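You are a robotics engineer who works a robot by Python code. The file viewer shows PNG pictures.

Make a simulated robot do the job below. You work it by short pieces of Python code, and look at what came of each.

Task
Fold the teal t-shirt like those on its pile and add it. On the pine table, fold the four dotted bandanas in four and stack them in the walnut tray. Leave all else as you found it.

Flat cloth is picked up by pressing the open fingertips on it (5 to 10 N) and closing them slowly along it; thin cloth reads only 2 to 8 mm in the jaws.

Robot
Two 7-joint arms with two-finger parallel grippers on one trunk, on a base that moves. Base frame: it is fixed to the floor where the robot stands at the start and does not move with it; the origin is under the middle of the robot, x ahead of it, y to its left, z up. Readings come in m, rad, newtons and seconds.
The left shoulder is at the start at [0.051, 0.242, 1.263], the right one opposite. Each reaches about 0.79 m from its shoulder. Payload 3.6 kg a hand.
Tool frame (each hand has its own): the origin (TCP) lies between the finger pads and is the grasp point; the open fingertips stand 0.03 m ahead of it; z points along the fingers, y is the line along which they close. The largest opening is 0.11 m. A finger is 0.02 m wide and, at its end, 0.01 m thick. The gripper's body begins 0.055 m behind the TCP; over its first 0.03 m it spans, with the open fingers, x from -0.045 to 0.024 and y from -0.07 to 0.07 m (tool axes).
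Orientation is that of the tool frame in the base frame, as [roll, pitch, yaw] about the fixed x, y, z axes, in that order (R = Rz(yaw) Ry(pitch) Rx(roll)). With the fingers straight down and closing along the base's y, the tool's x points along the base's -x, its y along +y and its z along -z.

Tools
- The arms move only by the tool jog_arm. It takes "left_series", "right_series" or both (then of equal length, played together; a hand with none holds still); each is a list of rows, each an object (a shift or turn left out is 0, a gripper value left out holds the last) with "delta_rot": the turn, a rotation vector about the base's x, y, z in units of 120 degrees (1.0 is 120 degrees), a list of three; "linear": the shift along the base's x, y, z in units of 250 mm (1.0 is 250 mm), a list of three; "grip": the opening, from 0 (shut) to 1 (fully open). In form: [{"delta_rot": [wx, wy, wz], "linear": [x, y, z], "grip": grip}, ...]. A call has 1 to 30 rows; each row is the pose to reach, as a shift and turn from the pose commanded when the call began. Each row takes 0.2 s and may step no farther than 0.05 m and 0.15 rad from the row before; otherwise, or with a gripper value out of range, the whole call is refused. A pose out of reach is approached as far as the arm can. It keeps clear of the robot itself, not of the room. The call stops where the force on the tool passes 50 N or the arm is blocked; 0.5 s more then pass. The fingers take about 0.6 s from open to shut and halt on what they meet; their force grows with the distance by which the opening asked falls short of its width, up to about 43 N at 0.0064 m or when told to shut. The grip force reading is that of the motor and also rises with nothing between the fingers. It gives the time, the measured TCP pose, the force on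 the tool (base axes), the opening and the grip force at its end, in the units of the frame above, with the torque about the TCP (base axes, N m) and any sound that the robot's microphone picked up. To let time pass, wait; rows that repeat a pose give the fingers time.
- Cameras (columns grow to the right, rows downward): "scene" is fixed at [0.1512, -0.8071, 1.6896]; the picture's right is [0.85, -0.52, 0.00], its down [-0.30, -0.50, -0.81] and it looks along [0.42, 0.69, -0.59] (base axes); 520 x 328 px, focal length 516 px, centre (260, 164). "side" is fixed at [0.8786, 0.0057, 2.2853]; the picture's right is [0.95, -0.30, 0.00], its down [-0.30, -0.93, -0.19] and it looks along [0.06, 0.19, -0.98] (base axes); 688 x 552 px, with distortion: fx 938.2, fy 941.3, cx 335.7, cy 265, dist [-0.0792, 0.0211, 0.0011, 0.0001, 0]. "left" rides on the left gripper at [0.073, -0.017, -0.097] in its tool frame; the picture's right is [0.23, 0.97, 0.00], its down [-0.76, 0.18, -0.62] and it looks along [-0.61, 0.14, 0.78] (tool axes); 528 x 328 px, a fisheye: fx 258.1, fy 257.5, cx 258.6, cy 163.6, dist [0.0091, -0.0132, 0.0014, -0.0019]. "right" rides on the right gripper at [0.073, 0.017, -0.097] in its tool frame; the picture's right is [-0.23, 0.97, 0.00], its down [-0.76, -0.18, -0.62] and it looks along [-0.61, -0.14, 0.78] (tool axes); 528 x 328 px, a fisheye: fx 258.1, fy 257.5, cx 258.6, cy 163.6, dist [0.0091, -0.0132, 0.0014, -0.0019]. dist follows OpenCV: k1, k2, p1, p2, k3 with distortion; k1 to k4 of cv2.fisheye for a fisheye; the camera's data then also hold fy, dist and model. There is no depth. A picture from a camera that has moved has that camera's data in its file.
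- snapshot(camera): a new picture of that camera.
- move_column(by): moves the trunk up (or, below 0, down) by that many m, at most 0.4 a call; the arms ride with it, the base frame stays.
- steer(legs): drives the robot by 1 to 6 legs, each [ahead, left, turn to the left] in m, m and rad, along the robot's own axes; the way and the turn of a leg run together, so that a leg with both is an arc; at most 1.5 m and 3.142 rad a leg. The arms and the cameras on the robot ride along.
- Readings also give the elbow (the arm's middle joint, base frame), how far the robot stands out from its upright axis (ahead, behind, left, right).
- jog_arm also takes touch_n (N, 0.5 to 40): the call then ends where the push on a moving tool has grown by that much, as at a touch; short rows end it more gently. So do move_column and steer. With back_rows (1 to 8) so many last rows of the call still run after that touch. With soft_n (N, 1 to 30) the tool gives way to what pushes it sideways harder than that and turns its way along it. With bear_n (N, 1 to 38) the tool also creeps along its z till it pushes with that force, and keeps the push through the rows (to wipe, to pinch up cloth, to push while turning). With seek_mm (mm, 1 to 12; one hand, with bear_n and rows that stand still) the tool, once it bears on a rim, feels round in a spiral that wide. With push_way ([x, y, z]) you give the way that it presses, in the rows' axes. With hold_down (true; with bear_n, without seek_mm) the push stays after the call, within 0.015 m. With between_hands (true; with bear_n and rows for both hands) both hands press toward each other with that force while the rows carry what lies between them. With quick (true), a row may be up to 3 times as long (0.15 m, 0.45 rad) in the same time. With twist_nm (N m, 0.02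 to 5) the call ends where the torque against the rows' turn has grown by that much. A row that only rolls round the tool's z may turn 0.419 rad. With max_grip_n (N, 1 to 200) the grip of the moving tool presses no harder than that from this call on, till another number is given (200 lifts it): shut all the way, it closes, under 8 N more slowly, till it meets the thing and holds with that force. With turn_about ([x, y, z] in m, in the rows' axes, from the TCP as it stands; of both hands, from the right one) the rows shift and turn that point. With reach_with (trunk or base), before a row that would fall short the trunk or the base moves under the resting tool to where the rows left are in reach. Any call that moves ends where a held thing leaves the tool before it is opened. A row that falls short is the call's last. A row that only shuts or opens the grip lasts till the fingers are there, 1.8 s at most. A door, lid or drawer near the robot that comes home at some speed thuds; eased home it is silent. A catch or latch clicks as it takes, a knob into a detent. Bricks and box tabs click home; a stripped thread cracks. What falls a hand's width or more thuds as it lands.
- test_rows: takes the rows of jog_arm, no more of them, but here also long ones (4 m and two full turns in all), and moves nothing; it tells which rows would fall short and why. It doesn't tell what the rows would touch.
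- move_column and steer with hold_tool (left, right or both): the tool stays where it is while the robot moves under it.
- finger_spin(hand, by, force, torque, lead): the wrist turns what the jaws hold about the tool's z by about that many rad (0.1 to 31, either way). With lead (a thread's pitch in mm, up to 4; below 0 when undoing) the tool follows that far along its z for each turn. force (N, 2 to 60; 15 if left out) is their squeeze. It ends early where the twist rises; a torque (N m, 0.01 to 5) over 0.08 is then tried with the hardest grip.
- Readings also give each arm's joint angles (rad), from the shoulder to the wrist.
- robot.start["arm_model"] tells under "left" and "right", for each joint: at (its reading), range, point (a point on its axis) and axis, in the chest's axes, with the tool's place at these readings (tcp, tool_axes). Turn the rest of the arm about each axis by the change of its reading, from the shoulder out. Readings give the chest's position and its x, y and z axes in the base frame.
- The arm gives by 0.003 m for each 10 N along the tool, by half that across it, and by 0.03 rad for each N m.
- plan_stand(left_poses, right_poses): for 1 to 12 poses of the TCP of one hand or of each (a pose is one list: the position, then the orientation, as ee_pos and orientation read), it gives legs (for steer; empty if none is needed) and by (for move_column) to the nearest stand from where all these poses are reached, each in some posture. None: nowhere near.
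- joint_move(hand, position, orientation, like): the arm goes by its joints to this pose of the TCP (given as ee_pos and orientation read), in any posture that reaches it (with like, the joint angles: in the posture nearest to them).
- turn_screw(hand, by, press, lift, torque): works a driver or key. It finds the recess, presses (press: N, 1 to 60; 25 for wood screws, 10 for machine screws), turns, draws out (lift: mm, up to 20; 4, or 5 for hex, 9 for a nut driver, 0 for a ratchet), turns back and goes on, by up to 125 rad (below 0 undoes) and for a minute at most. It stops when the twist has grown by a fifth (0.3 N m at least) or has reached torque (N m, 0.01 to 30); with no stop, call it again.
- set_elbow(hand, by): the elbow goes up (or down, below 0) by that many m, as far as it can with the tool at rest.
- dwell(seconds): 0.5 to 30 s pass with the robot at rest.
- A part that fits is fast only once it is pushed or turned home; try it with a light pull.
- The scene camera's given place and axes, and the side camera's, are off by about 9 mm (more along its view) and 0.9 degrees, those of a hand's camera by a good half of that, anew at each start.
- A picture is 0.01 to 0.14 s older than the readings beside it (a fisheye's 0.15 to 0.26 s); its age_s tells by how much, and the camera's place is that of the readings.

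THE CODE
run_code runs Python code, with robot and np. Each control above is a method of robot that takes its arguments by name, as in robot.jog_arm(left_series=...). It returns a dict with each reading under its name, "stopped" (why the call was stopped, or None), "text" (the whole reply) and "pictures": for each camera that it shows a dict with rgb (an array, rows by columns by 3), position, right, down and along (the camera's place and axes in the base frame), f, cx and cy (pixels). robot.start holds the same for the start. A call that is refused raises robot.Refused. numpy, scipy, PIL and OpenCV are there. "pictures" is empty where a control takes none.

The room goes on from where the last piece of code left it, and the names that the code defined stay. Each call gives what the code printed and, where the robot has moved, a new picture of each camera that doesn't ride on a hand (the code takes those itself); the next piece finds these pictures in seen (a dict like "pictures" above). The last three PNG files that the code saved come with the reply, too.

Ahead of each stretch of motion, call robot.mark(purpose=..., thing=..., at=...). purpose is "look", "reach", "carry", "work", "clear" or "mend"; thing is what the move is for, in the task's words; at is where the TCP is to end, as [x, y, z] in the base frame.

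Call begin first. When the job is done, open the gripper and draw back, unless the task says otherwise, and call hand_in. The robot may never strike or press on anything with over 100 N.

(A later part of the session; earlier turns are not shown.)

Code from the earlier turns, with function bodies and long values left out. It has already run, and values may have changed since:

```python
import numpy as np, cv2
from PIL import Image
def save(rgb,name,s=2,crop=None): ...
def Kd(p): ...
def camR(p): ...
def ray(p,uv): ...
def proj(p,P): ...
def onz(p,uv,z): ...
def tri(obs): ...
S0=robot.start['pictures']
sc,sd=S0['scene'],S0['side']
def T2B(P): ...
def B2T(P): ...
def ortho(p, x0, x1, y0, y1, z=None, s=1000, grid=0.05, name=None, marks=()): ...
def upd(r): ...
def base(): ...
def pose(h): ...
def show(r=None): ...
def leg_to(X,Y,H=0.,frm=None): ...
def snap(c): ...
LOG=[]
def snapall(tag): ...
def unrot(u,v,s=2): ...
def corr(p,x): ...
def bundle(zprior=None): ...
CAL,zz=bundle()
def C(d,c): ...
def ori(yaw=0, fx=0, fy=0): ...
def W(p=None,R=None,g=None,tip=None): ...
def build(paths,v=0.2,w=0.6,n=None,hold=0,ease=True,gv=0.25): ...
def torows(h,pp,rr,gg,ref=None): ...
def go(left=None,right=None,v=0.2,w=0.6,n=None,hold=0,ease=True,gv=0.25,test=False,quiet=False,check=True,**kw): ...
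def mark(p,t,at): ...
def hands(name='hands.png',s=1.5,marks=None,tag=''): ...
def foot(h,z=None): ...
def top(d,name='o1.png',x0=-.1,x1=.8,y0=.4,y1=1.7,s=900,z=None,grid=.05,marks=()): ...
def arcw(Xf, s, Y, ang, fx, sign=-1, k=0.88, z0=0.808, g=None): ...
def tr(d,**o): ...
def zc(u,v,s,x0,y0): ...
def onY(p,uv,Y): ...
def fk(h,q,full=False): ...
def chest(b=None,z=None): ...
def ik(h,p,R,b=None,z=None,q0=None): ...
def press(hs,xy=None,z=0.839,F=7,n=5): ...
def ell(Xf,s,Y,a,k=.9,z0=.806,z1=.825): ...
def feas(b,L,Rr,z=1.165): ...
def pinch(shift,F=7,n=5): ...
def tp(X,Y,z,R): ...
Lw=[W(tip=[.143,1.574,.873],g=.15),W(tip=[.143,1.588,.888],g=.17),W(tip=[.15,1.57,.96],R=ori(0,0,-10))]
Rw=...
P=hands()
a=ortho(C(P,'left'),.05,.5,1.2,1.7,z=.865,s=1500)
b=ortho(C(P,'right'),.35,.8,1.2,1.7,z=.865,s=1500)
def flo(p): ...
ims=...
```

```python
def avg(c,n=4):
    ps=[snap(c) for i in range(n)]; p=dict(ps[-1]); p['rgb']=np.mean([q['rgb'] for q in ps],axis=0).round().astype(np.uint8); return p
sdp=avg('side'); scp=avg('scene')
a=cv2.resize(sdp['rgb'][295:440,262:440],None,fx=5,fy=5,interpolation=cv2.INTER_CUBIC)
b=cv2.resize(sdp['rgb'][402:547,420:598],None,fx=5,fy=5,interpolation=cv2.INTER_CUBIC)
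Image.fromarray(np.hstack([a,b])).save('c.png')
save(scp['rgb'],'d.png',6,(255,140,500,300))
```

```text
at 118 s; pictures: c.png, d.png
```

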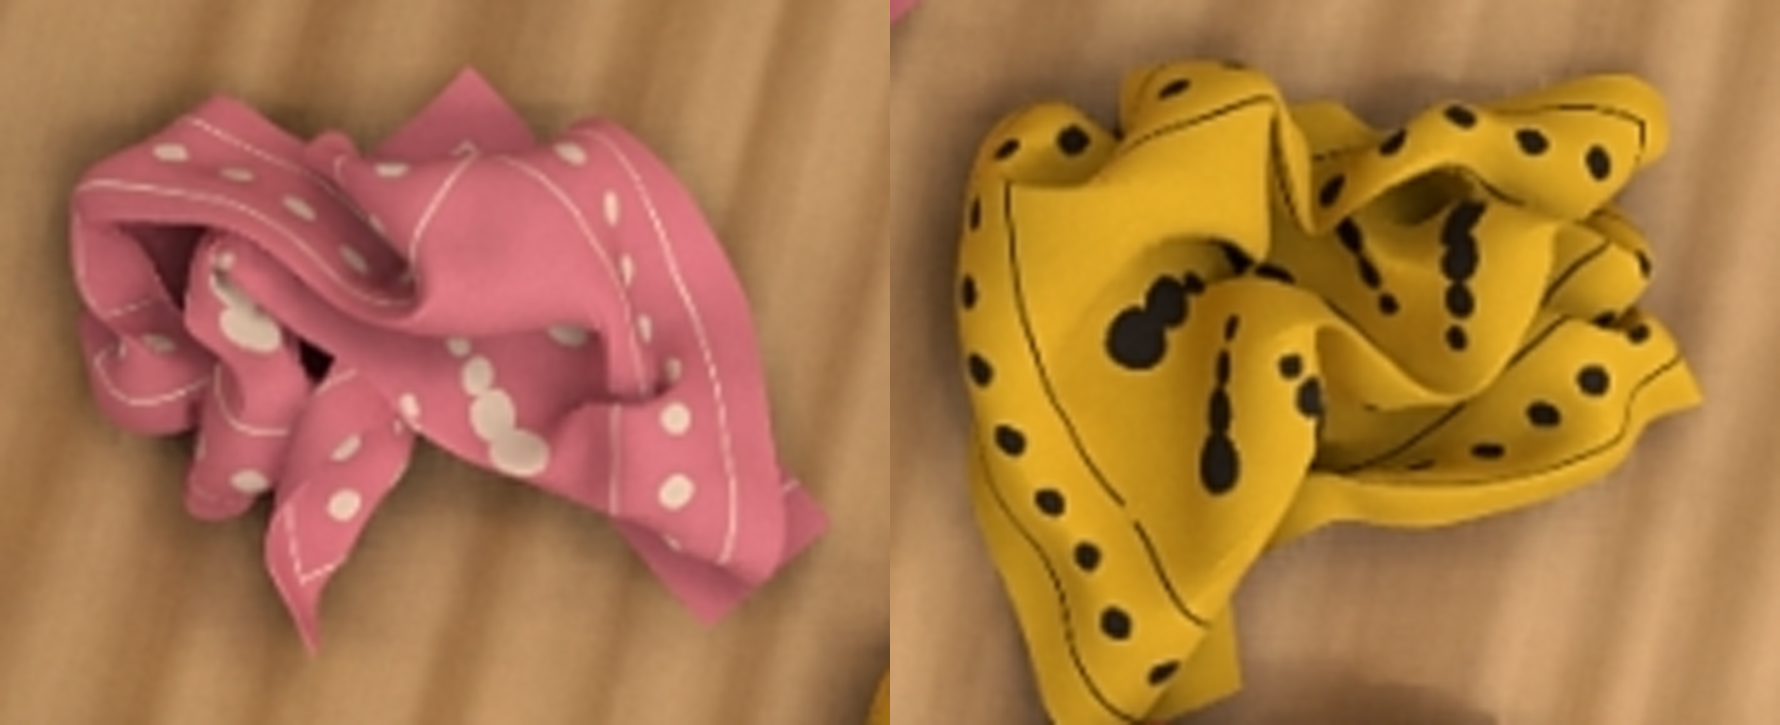

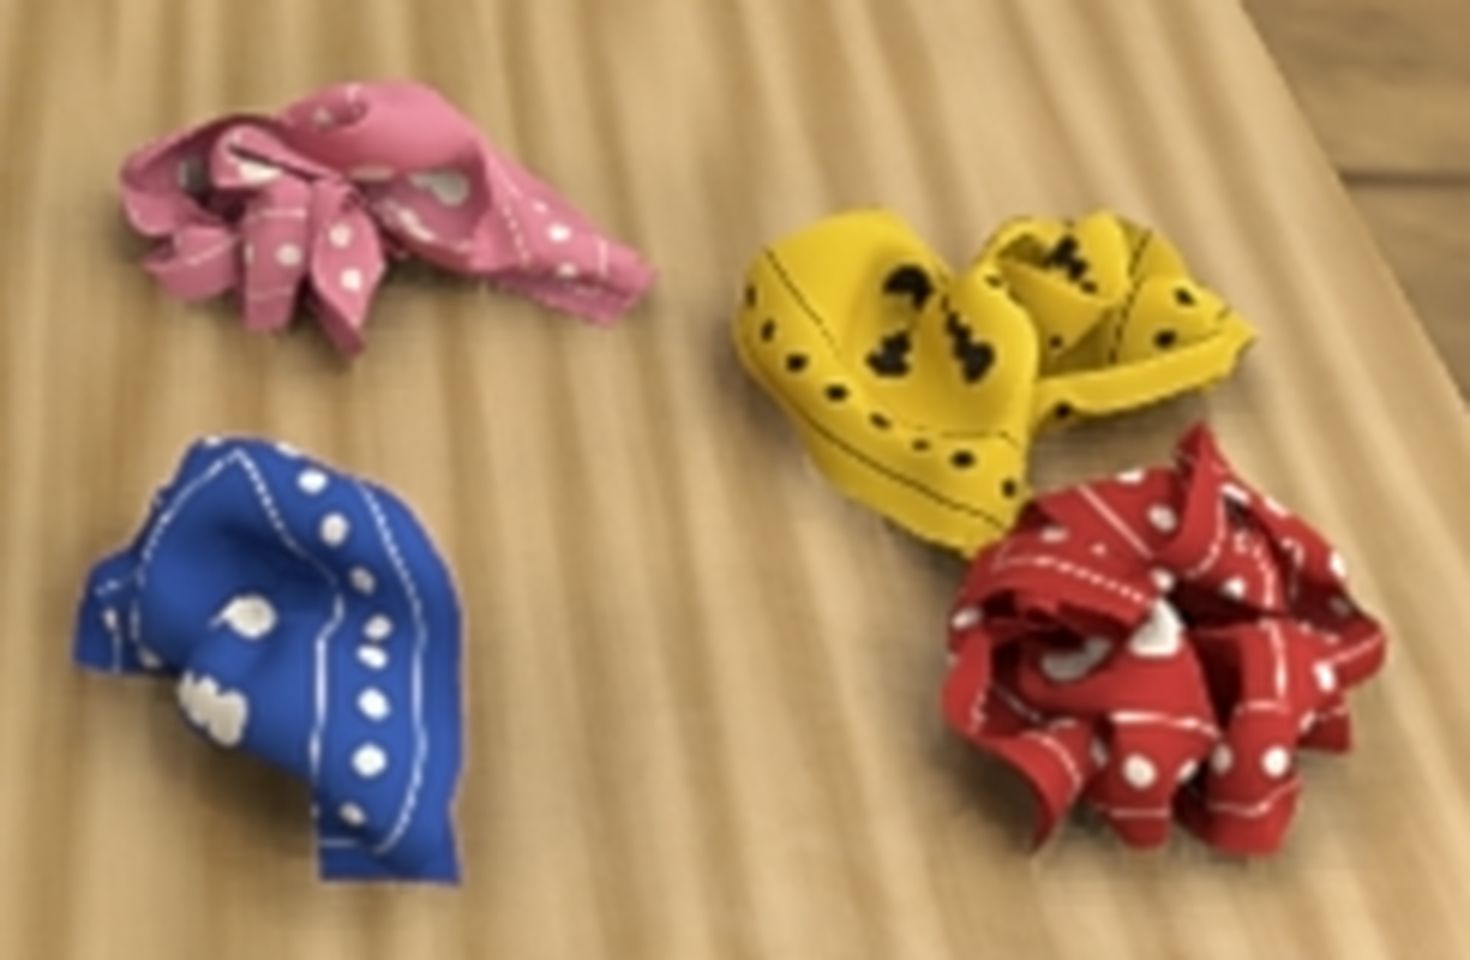

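```python
b1=np.array([-.37,.06,np.radians(8)]); b2=np.array([.05,-.39,np.radians(90)]); b3=np.array([.25,-.37,np.radians(90)])
legs=[leg_to(*b1),leg_to(*b2,frm=b1),leg_to(*b3,frm=b2)]; print(legs)
# check the arcs against the table's corner leg
def sim(b,legs):
    b=np.array(b,float);out=[]
    for a,l,t in legs:
        for i in range(50):
            h=b[2]+t/100; b=b+np.array([a*np.cos(h)-l*np.sin(h),a*np.sin(h)+l*np.cos(h),t])/50; out.append(b)
    return np.array(out)
tr_=sim(base(),legs); print('min leg dist',np.hypot(tr_[:,0]-.055,tr_[:,1]-.04).min(),'max X first leg',tr_[:50,0].max(),tr_[:50,0].min())
mark('reach','blue bandana',[.26,.25,.99])
r=upd(robot.steer(legs=legs)); show()
P=hands(s=1.5)
```

```text
[[-0.6003306109507589, -1.0472952057231493, -0.4114783313646079], [-0.06988816885392624, -0.6677515219704803, 1.4311699866353502], [0.02000000000000003, -0.2, 0.0]]
min leg dist 0.4048962584669009 max X first leg -0.15978411660765915 -0.3700005893549931
t 130.7 stop: None base [ 0.237 -0.381  1.525] chestz 1.1653
  l [0.1309 0.0603 0.9891] z [ 0.15 -0.1  -0.98] y [-0.81  0.55 -0.18] F [-0.2 -0.2  0.1] gap 0.0172 gf 0.1 elb [-0.17 -0.03  1.16] q [1.71, 0.68, -1.48, 1.94, 2.29, -1.85, 1.29]
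  r [0.2752 0.2322 0.9886] z [ 0.07  0.26 -0.96] y [-0.83  0.55  0.09] F [-0.8 -0.5  0.7] gap 0.0195 gf 0.0 elb [ 0.49 -0.    1.15] q [1.7, 0.07, -1.47, 1.1, 1.84, -1.89, 2.18]
at 131 s; pictures: scene, side, hands.png
```

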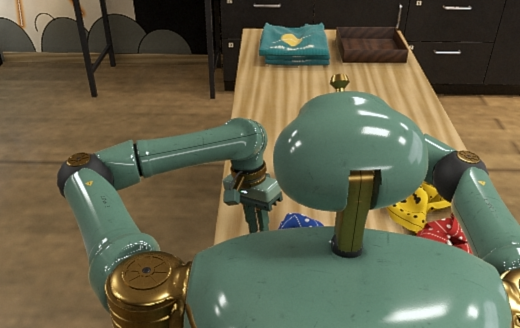

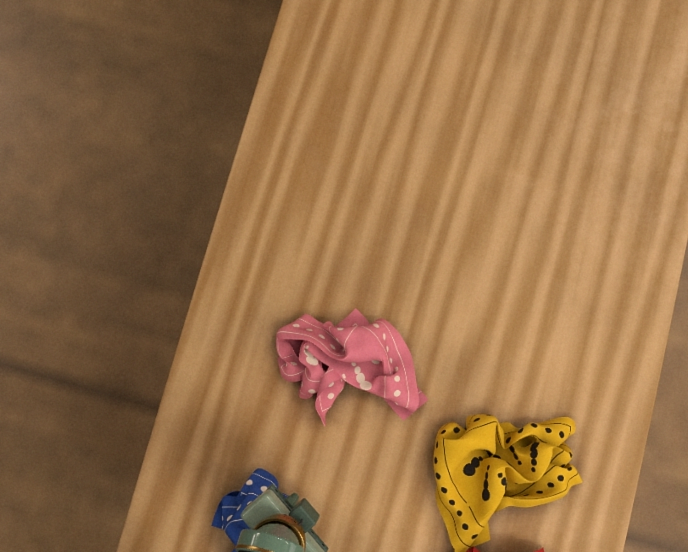

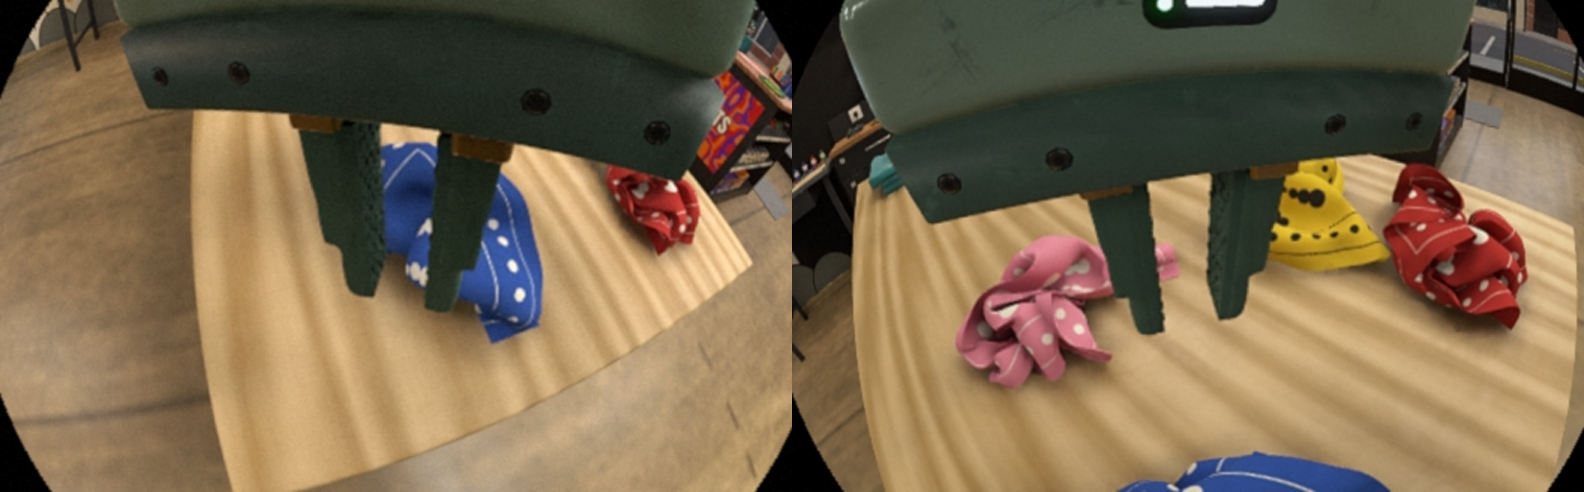

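```python
def crop(rgb,x0,y0,x1,y1,s,rot=False):
    if rot: rgb=rgb[::-1,::-1]
    return cv2.resize(np.ascontiguousarray(rgb[y0:y1,x0:x1]),None,fx=s,fy=s,interpolation=cv2.INTER_CUBIC)
def tile(ims,name='c.png'):
    H=max(i.shape[0] for i in ims); Image.fromarray(np.hstack([np.pad(i,((0,H-i.shape[0]),(0,0),(0,0))) for i in ims])).save(name)
lp=avg('left')
tile([crop(lp['rgb'],240,85,380,240,5,True),crop(S0['left']['rgb'],0,80,110,180,7)])
tile([crop(sdp['rgb'],200,455,325,552,6),crop(LOG[0]['right']['rgb'],465,55,528,150,7,True),crop(LOG[6]['right']['rgb'],455,55,528,150,7,True)],'d.png')
```

```text
at 131 s; pictures: c.png, d.png
```

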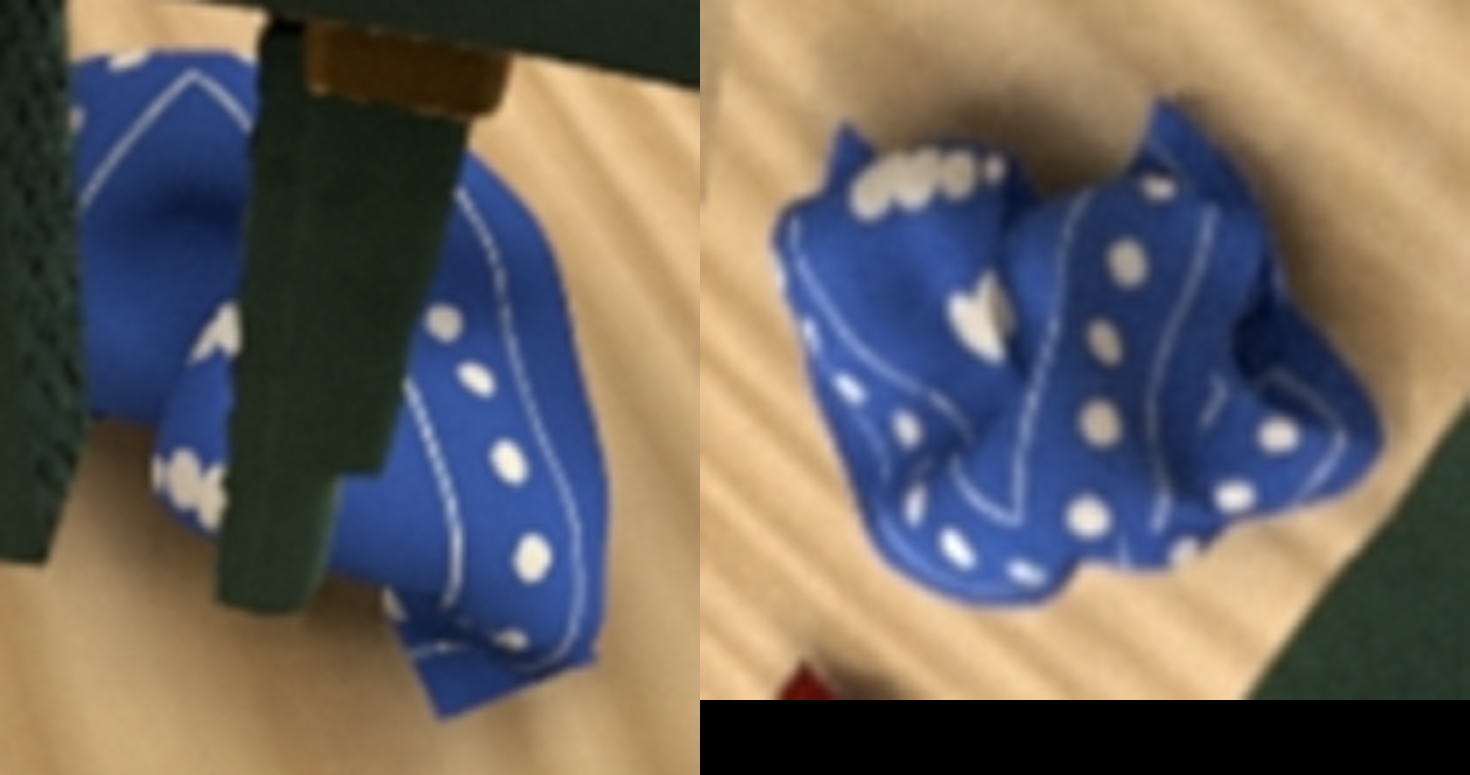

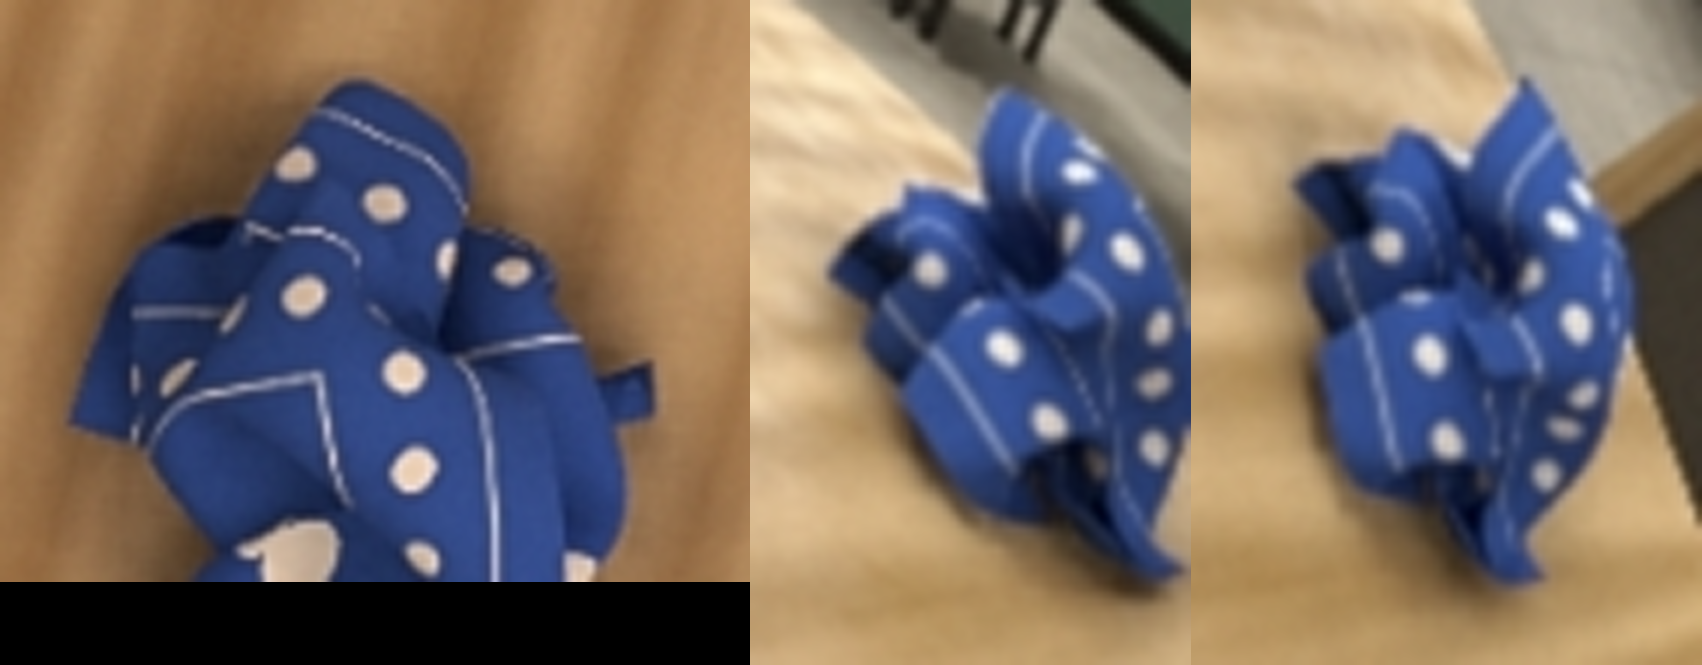

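```python
def rc(u,v,s,x0,y0):
    a,b=zc(u,v,s,x0,y0); return (527-a,327-b)
def trp(*obs):
    X,e=tri([(corr(p,CAL[c]),np.array(uv,float)) for c,p,uv in obs]); print(B2T(X).round(3),[x.tolist() for x in e]); return B2T(X)
sl=S0['left']
trp(('side',sdp,zc(320,375,6,200,455)),('left',sl,zc(1018-700,522,7,0,80)),('left',lp,rc(195,72,5,240,85)),('scene',scp,zc(238,455,6,255,140)))
for a,b in (((404,370),(957,549)),((304,296),(1088,517)),((413,469),(915,503))):
    trp(('side',sdp,zc(*a,6,200,455)),('left',sl,zc(b[0]-700,b[1],7,0,80)))
for a,b in (((404,370),(1025,573)),((304,296),(1278,436)),((413,469),(957,549)),((384,202),(1235,496)),((295,163),(1278,436))):
    trp(('side',sdp,zc(*a,6,200,455)),('left',sl,zc(b[0]-700,b[1],7,0,80)))
print()
trp(('right',LOG[0]['right'],rc(1062-750,330,7,465,55)),('right',LOG[6]['right'],rc(1487-1191,378,7,455,55)))
for uv in((1062,330),(1030,300),(1110,300),(1127,250),(1158,325),(1003,348)):
    print(uv,[ (proj(corr(sdp,CAL['side']),onz(C(LOG[0],'right'),rc(uv[0]-750,uv[1],7,465,55),z))[0]-(200,455)).__mul__(6).round().tolist() for z in(.84,.85,.86,.87,.88)])
```

```text
[0.218 0.204 0.887] [[-1.7, -0.2], [0.6, -0.4], [-1.0, -0.6], [0.8, -0.6]]
[0.237 0.201 0.894] [[-3.7, 6.6], [4.3, 3.9]]
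[0.211 0.22  0.88 ] [[-0.3, 0.6], [0.4, 0.4]]
[0.246 0.18  0.887] [[-3.4, 5.8], [3.6, 3.4]]
[0.239 0.209 0.885] [[-0.4, 0.9], [0.6, 0.5]]
[0.208 0.23  0.822] [[3.5, -8.5], [-5.6, -4.4]]
[0.248 0.188 0.887] [[-0.4, 0.7], [0.5, 0.4]]
[0.221 0.244 0.837] [[-0.3, 0.6], [0.4, 0.3]]
[0.196 0.247 0.833] [[-0.3, 0.6], [0.4, 0.3]]

[0.202 0.253 0.858] [[-0.4, -0.0], [0.4, 0.2]]
(1062, 330) [[334.0, 367.0], [323.0, 244.0], [312.0, 120.0], [302.0, -4.0], [291.0, -130.0]]
(1030, 300) [[387.0, 371.0], [373.0, 248.0], [360.0, 124.0], [346.0, -1.0], [333.0, -127.0]]
(1110, 300) [[313.0, 623.0], [303.0, 487.0], [293.0, 349.0], [283.0, 210.0], [273.0, 71.0]]
(1127, 250) [[339.0, 903.0], [328.0, 751.0], [317.0, 599.0], [305.0, 445.0], [294.0, 290.0]]
(1158, 325) [[241.0, 700.0], [235.0, 559.0], [228.0, 418.0], [222.0, 275.0], [216.0, 131.0]]
(1003, 348) [[369.0, 162.0], [356.0, 50.0], [344.0, -63.0], [331.0, -177.0], [319.0, -291.0]]
at 131 s; pictures: none, as the robot has not moved
```

```python
mark('reach','blue bandana',[.225,.27,.96])
go(left=[W(tip=[.225,.275,.935],R=ori(-20),g=.5)],right=[W(tip=[.50,.14,.99],R=ori(87),g=.45)],w=.65)
P=hands(); lp2=avg('left'); save(lp2['rgb'][::-1,::-1],'c.png',4,(170,80,450,328))
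```

```text
Traceback (most recent call last):
  File "code60", line 3, in <module>
    go(left=[W(tip=[.225,.275,.935],R=ori(-20),g=.5)],right=[W(tip=[.50,.14,.99],R=ori(87),g=.45)],w=.65)
    ~~^^^^^^^^^^^^^^^^^^^^^^^^^^^^^^^^^^^^^^^^^^^^^^^^^^^^^^^^^^^^^^^^^^^^^^^^^^^^^^^^^^^^^^^^^^^^^^^^^^^
  File "code11", line 56, in go
    if 'short' in tx and 'no row' not in tx.lower(): raise RuntimeError('%d rows: '%N+tx)
                                                     ^^^^^^^^^^^^^^^^^^^^^^^^^^^^^^^^^^^^
RuntimeError: 12 rows: left hand would fall short: row 12 (row 12: the arm is stretched; short by 0.01 m and 0.052 rad; the last pose is in reach with the trunk moved by -0.2 m; with reach_with the robot looks for a place from which the rows are in reach)
at 131 s; pictures: scene, side
```

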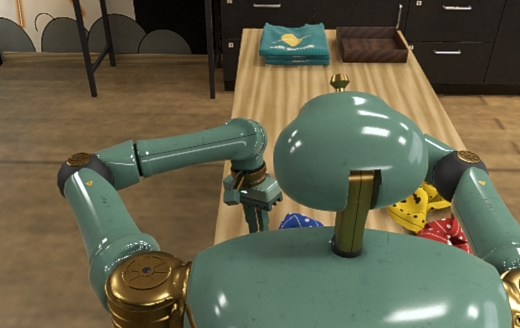

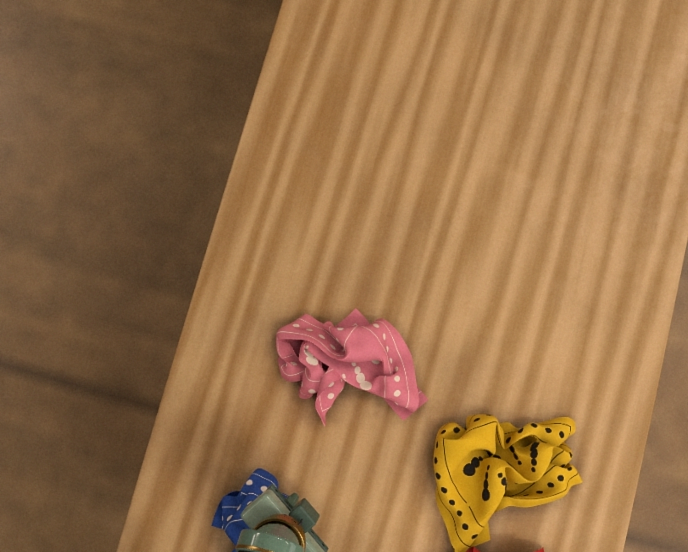

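```python
mark('reach','blue bandana',[.225,.27,.96])
r=upd(robot.steer(legs=[leg_to(.37,-.25,np.radians(88))])); 
go(left=[W(tip=[.225,.275,.935],R=ori(-20),g=.5)],right=[W(tip=[.56,.13,.99],R=ori(88),g=.45)],w=.65)
P=hands(); lp2=avg('left'); save(lp2['rgb'][::-1,::-1],'c.png',4,(170,80,450,328))
```

```text
t 136.1 stop: None base [ 0.37  -0.257  1.539] chestz 1.1654
  l [0.2257 0.2747 0.965 ] z [ 0.  0. -1.] y [0.35 0.94 0.  ] F [-0.4 -0.3  0.1] gap 0.0535 gf 0.1 elb [-0.01  0.11  1.1 ] q [1.49, 0.57, -1.25, 1.64, 2.15, -2.21, -0.1]
  r [0.5602 0.1301 1.0197] z [-0.    0.01 -1.  ] y [-1.    0.03  0.  ] F [-0.7 -0.1  0.5] gap 0.0498 gf 0.1 elb [0.83 0.04 1.18] q [1.78, 0.84, -1.45, 2.22, 2.38, -2.06, 2.08]
at 136 s; pictures: scene, side, hands.png, c.png
```

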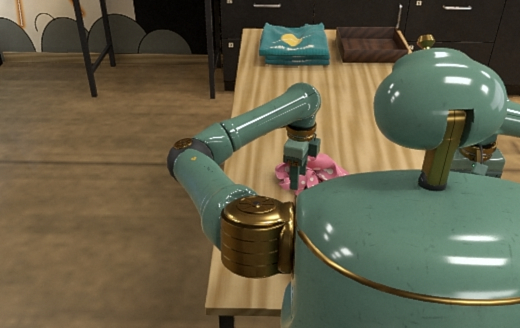

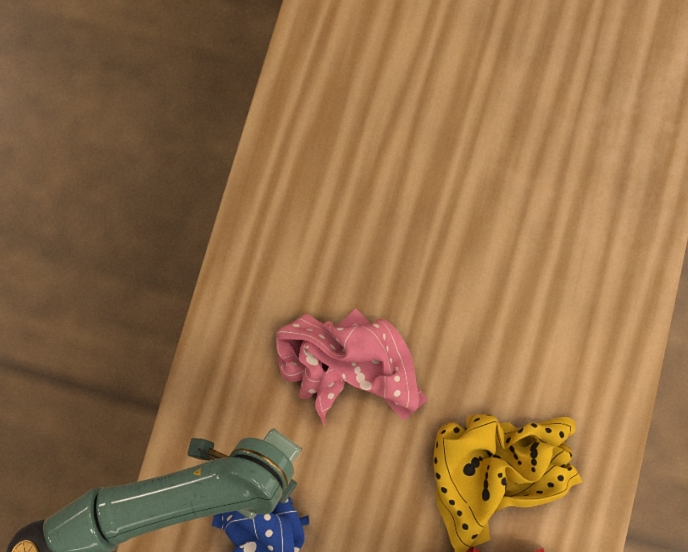

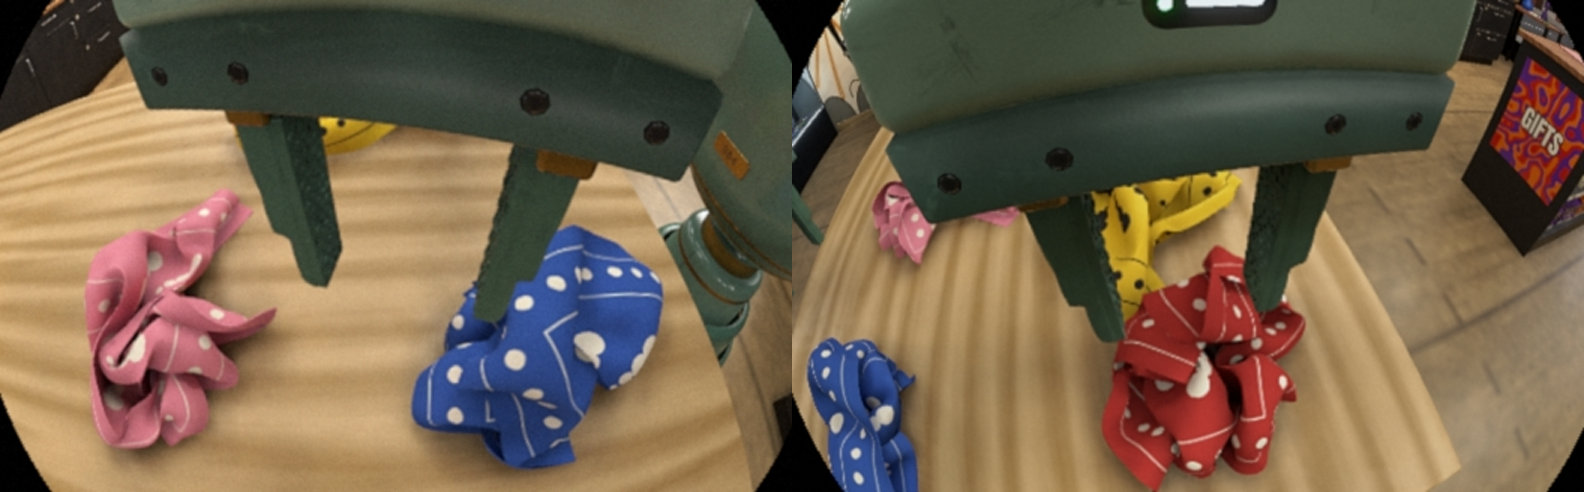

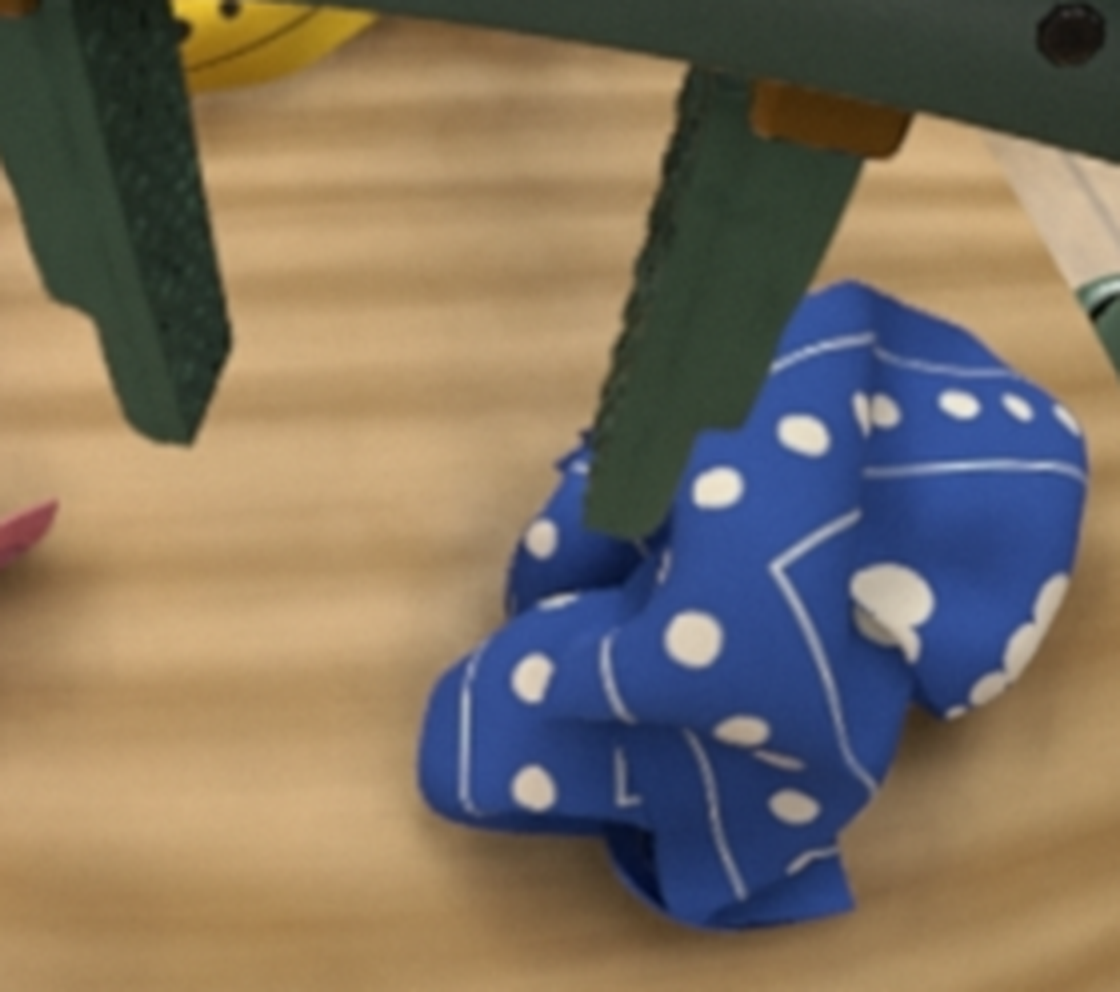

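```python
mark('reach','blue bandana',[.226,.22,.882])
go(left=[W(tip=[.227,.226,.905],g=.42),W(tip=[.226,.22,.853])],v=.12)
P=hands()
```

```text
t 137.8 stop: None base [ 0.37  -0.257  1.539] chestz 1.1651
  l [0.2255 0.22   0.8832] z [ 0.  0. -1.] y [0.34 0.94 0.01] F [-0.4  0.1  0.3] gap 0.0469 gf 0.0 elb [-0.03  0.08  1.05] q [1.27, 0.64, -1.26, 1.85, 1.92, -2.07, -0.06]
  r [0.5602 0.1304 1.0197] z [-0.    0.01 -1.  ] y [-1.    0.03  0.  ] F [-0.6 -0.   0.5] gap 0.0498 gf 0.1 elb [0.83 0.04 1.18] q [1.79, 0.84, -1.45, 2.22, 2.38, -2.06, 2.08]
at 138 s; pictures: scene, side, hands.png
```

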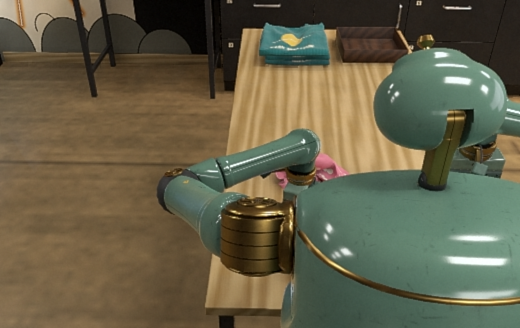

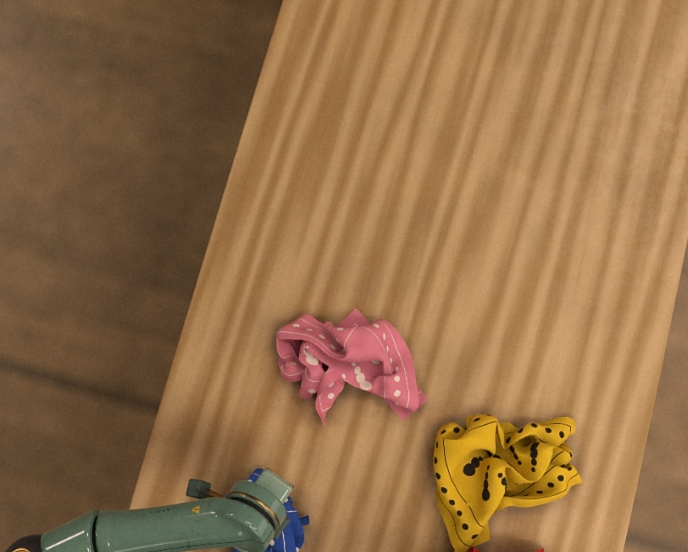

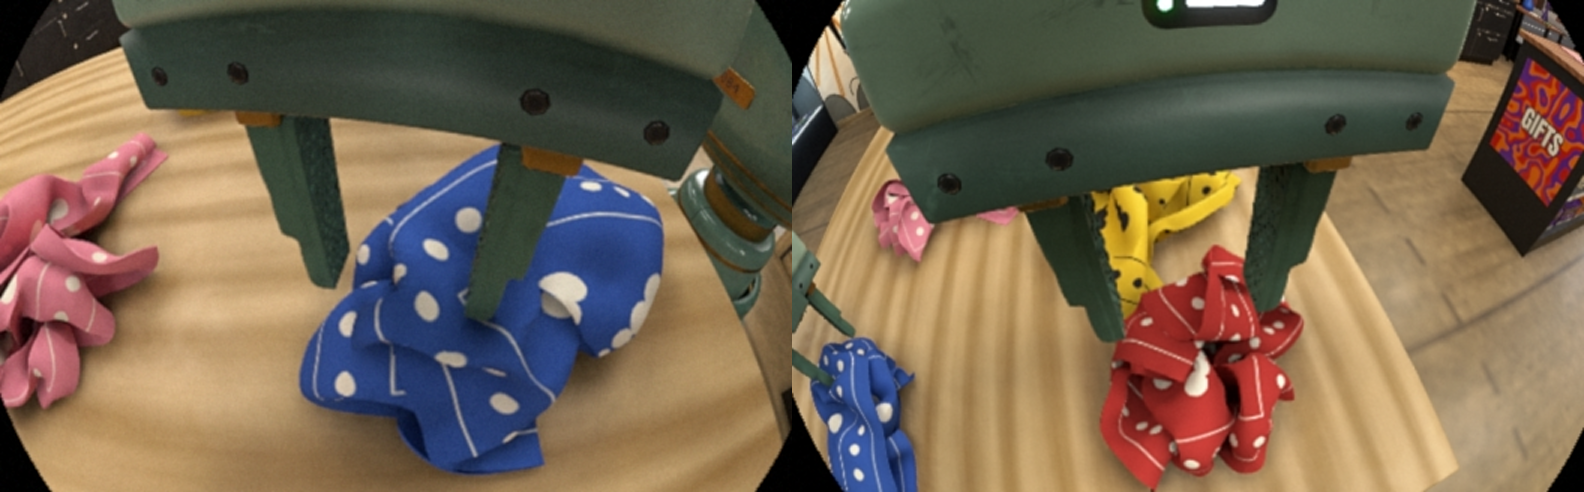

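```python
p,R=pose('left'); tipA=p+R@np.array([0,-.0235,.03])+[0,0,-.005]
d=np.array([.34,.94]); R2=ori(-20,-22*d[0],-22*d[1])
go(left=W(tip=tipA+R2[:,1]*.0235,R=R2),quiet=True)
go(left=W(tip=tipA+R2[:,1]*.003+[0,0,-.002],g=0),n=5,ease=False,hold=2)
P=hands(name='h0.png')
mark('work','blue bandana',[.24,.2,1.1])
go(left=[W(tip=tipA+[0,0,.05]),W(tip=tipA+[0.01,0,.22],R=ori(-10))],v=.15)
P=hands()
```

```text
t 141.1 stop: None base [ 0.37  -0.257  1.539] chestz 1.165
  l [0.2228 0.2116 0.8723] z [-0.13 -0.35 -0.93] y [ 0.32  0.87 -0.38] F [ 0.2 -0.1  0.3] gap 0.0033 gf 12.0 elb [0.01 0.11 1.07] q [1.42, 0.5, -1.46, 1.52, 2.37, -2.27, -0.04]
  r [0.5603 0.1299 1.0193] z [-0.    0.01 -1.  ] y [-1.    0.03  0.  ] F [-0.5 -0.2  0.5] gap 0.0498 gf 0.0 elb [0.83 0.04 1.18] q [1.79, 0.84, -1.45, 2.22, 2.38, -2.06, 2.08]
t 143.3 stop: None base [ 0.37  -0.257  1.539] chestz 1.1655
  l [0.2279 0.1987 1.098 ] z [ 0.   -0.01 -1.  ] y [ 0.17  0.99 -0.01] F [-0.2 -0.4  0. ] gap 0.0033 gf 12.0 elb [-0.03  0.09  1.22] q [1.94, 0.67, -1.42, 1.88, 2.62, -2.24, 0.35]
  r [0.5602 0.1299 1.0192] z [-0.    0.01 -1.  ] y [-1.    0.03  0.  ] F [-0.5 -0.3  0.3] gap 0.0498 gf 0.0 elb [0.83 0.04 1.18] q [1.78, 0.84, -1.45, 2.22, 2.38, -2.06, 2.08]
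at 144 s; pictures: scene, side, h0.png, hands.png
```

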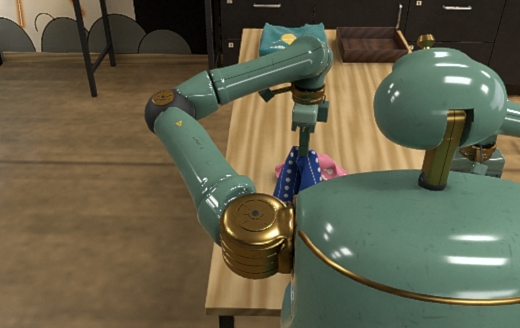

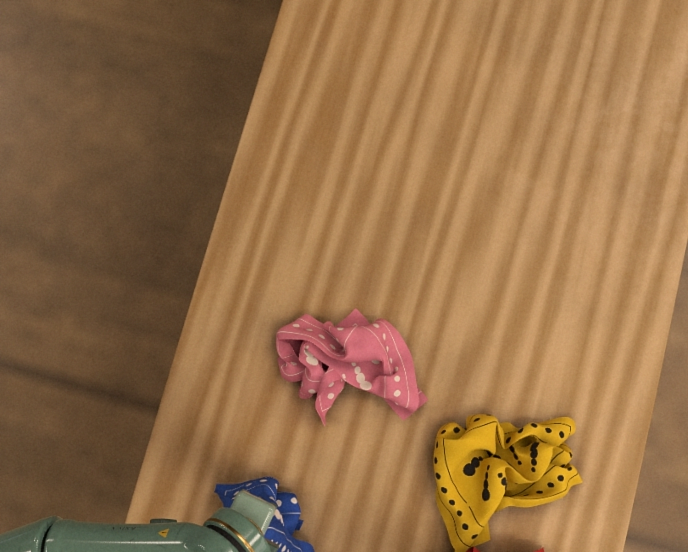

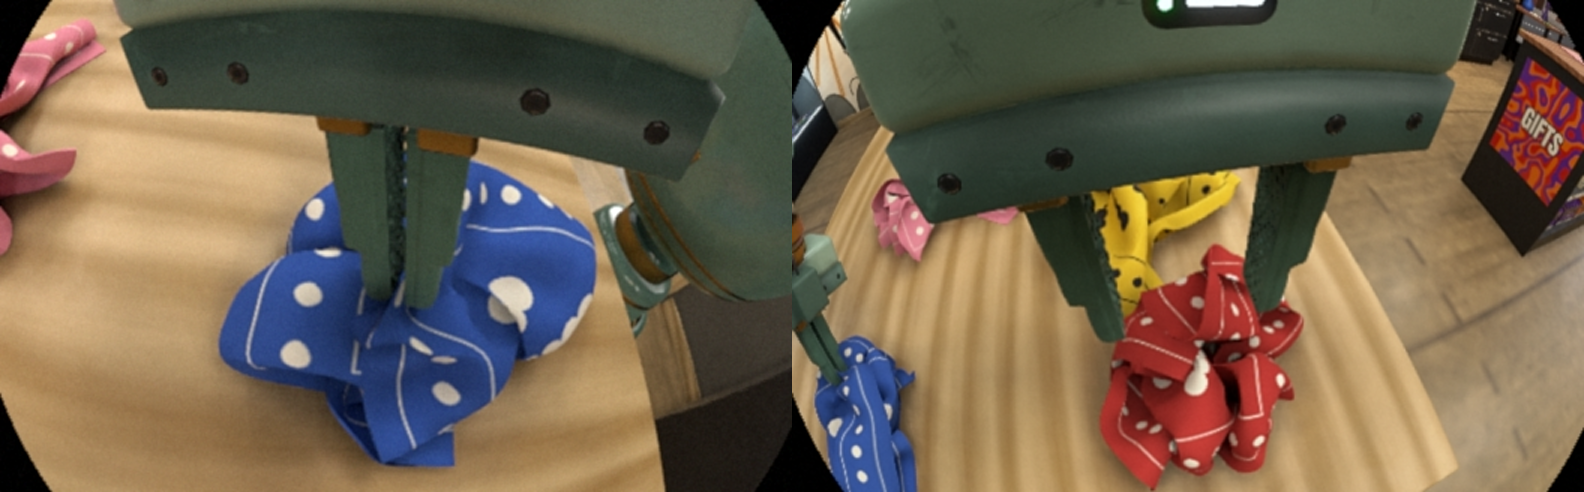

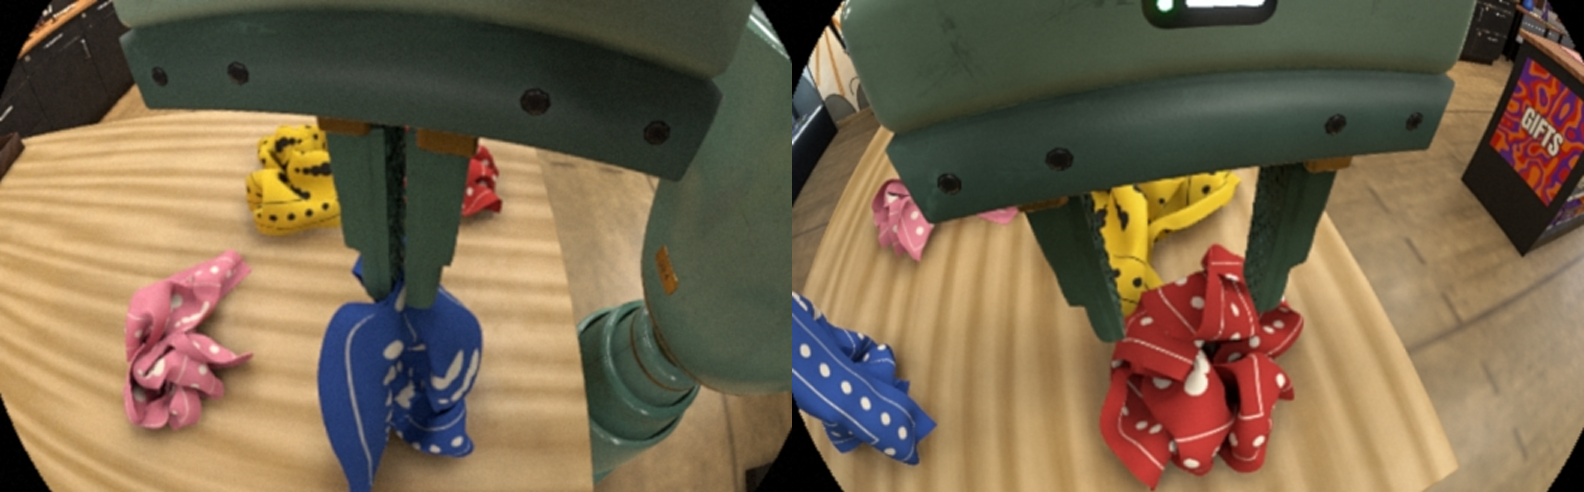

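```python
mark('carry','blue bandana',[.27,.22,1.5])
go(left=[W(tip=[.24,.2,1.25],R=ori(-5,0,28)),W(tip=[.27,.22,1.5],R=ori(0,0,65))],v=.2,hold=2)
P=hands()
```

```text
t 147.6 stop: None base [ 0.37  -0.257  1.539] chestz 1.1662
  l [0.2695 0.1924 1.5127] z [-0.    0.91 -0.42] y [0.   0.42 0.91] F [-0.2 -0.8 -0.1] gap 0.0033 gf 11.3 elb [0.06 0.03 1.4 ] q [2.58, 0.34, -1.09, 1.44, 2.18, -2.48, 0.38]
  r [0.5602 0.1299 1.0193] z [-0.    0.01 -1.  ] y [-1.    0.03  0.  ] F [-0.4 -0.4  0.5] gap 0.0498 gf 0.1 elb [0.83 0.04 1.18] q [1.78, 0.84, -1.45, 2.22, 2.37, -2.06, 2.08]
at 149 s; pictures: scene, side, hands.png
```

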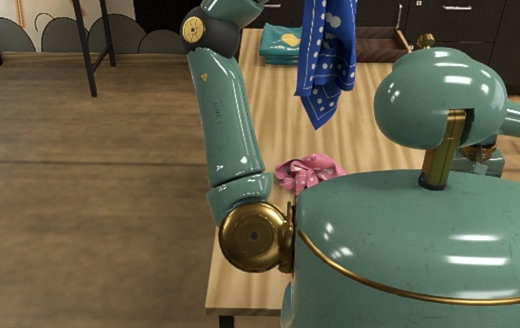

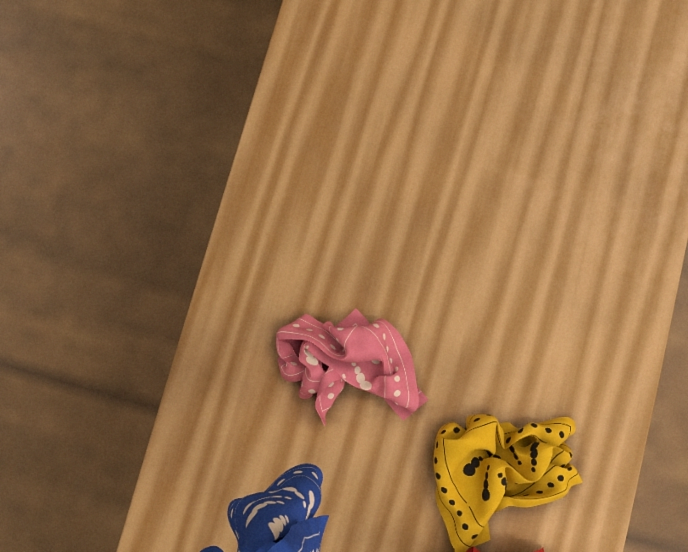

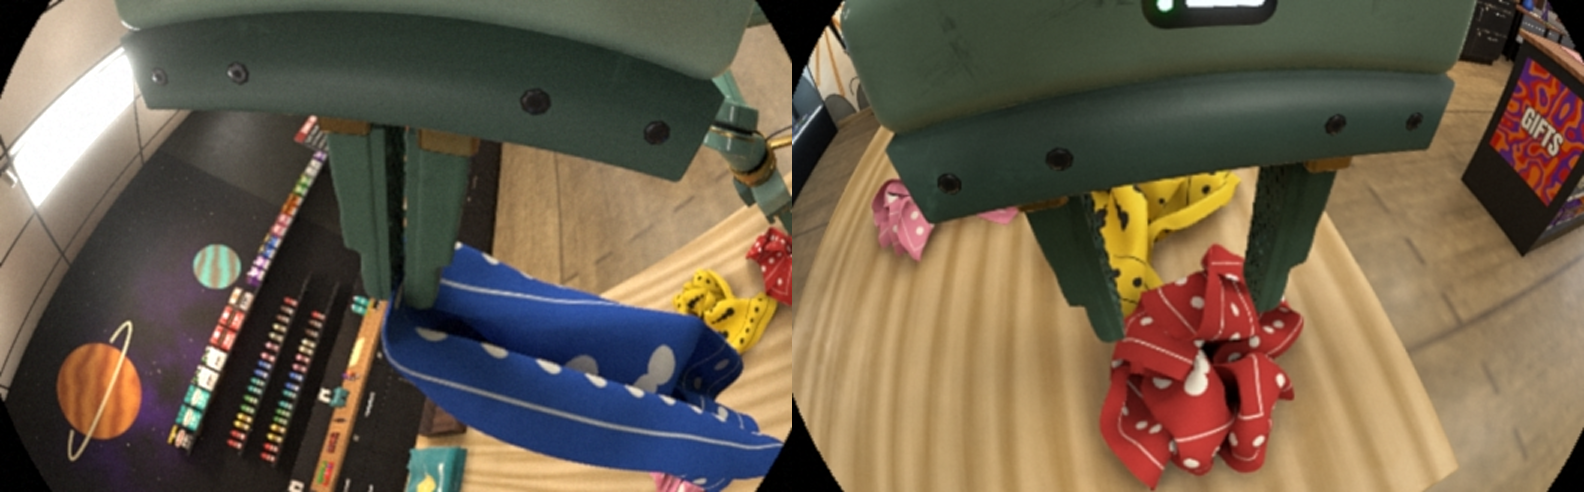

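```python
print('stand',B2T(onz(C(P,'right'),[unrot(1526-792,253,1.5),unrot(1463-792,180,1.5),unrot(1583-792,225,1.5)],0)).round(2))
scp2=avg('scene'); sdp2=avg('side')
tile([crop(scp2['rgb'],280,0,375,140,7),crop(sdp2['rgb'],215,455,340,552,7)])
print(onY(C(P,'scene'),[(317,130),(296,95),(353,90)],.23).round(3))
```

```text
stand [[2.34 0.46 0.  ]
 [2.3  1.   0.  ]
 [3.19 0.46 0.  ]]
[[0.257 0.23  1.108]
 [0.207 0.23  1.193]
 [0.325 0.23  1.206]]
at 150 s; pictures: c.png
```

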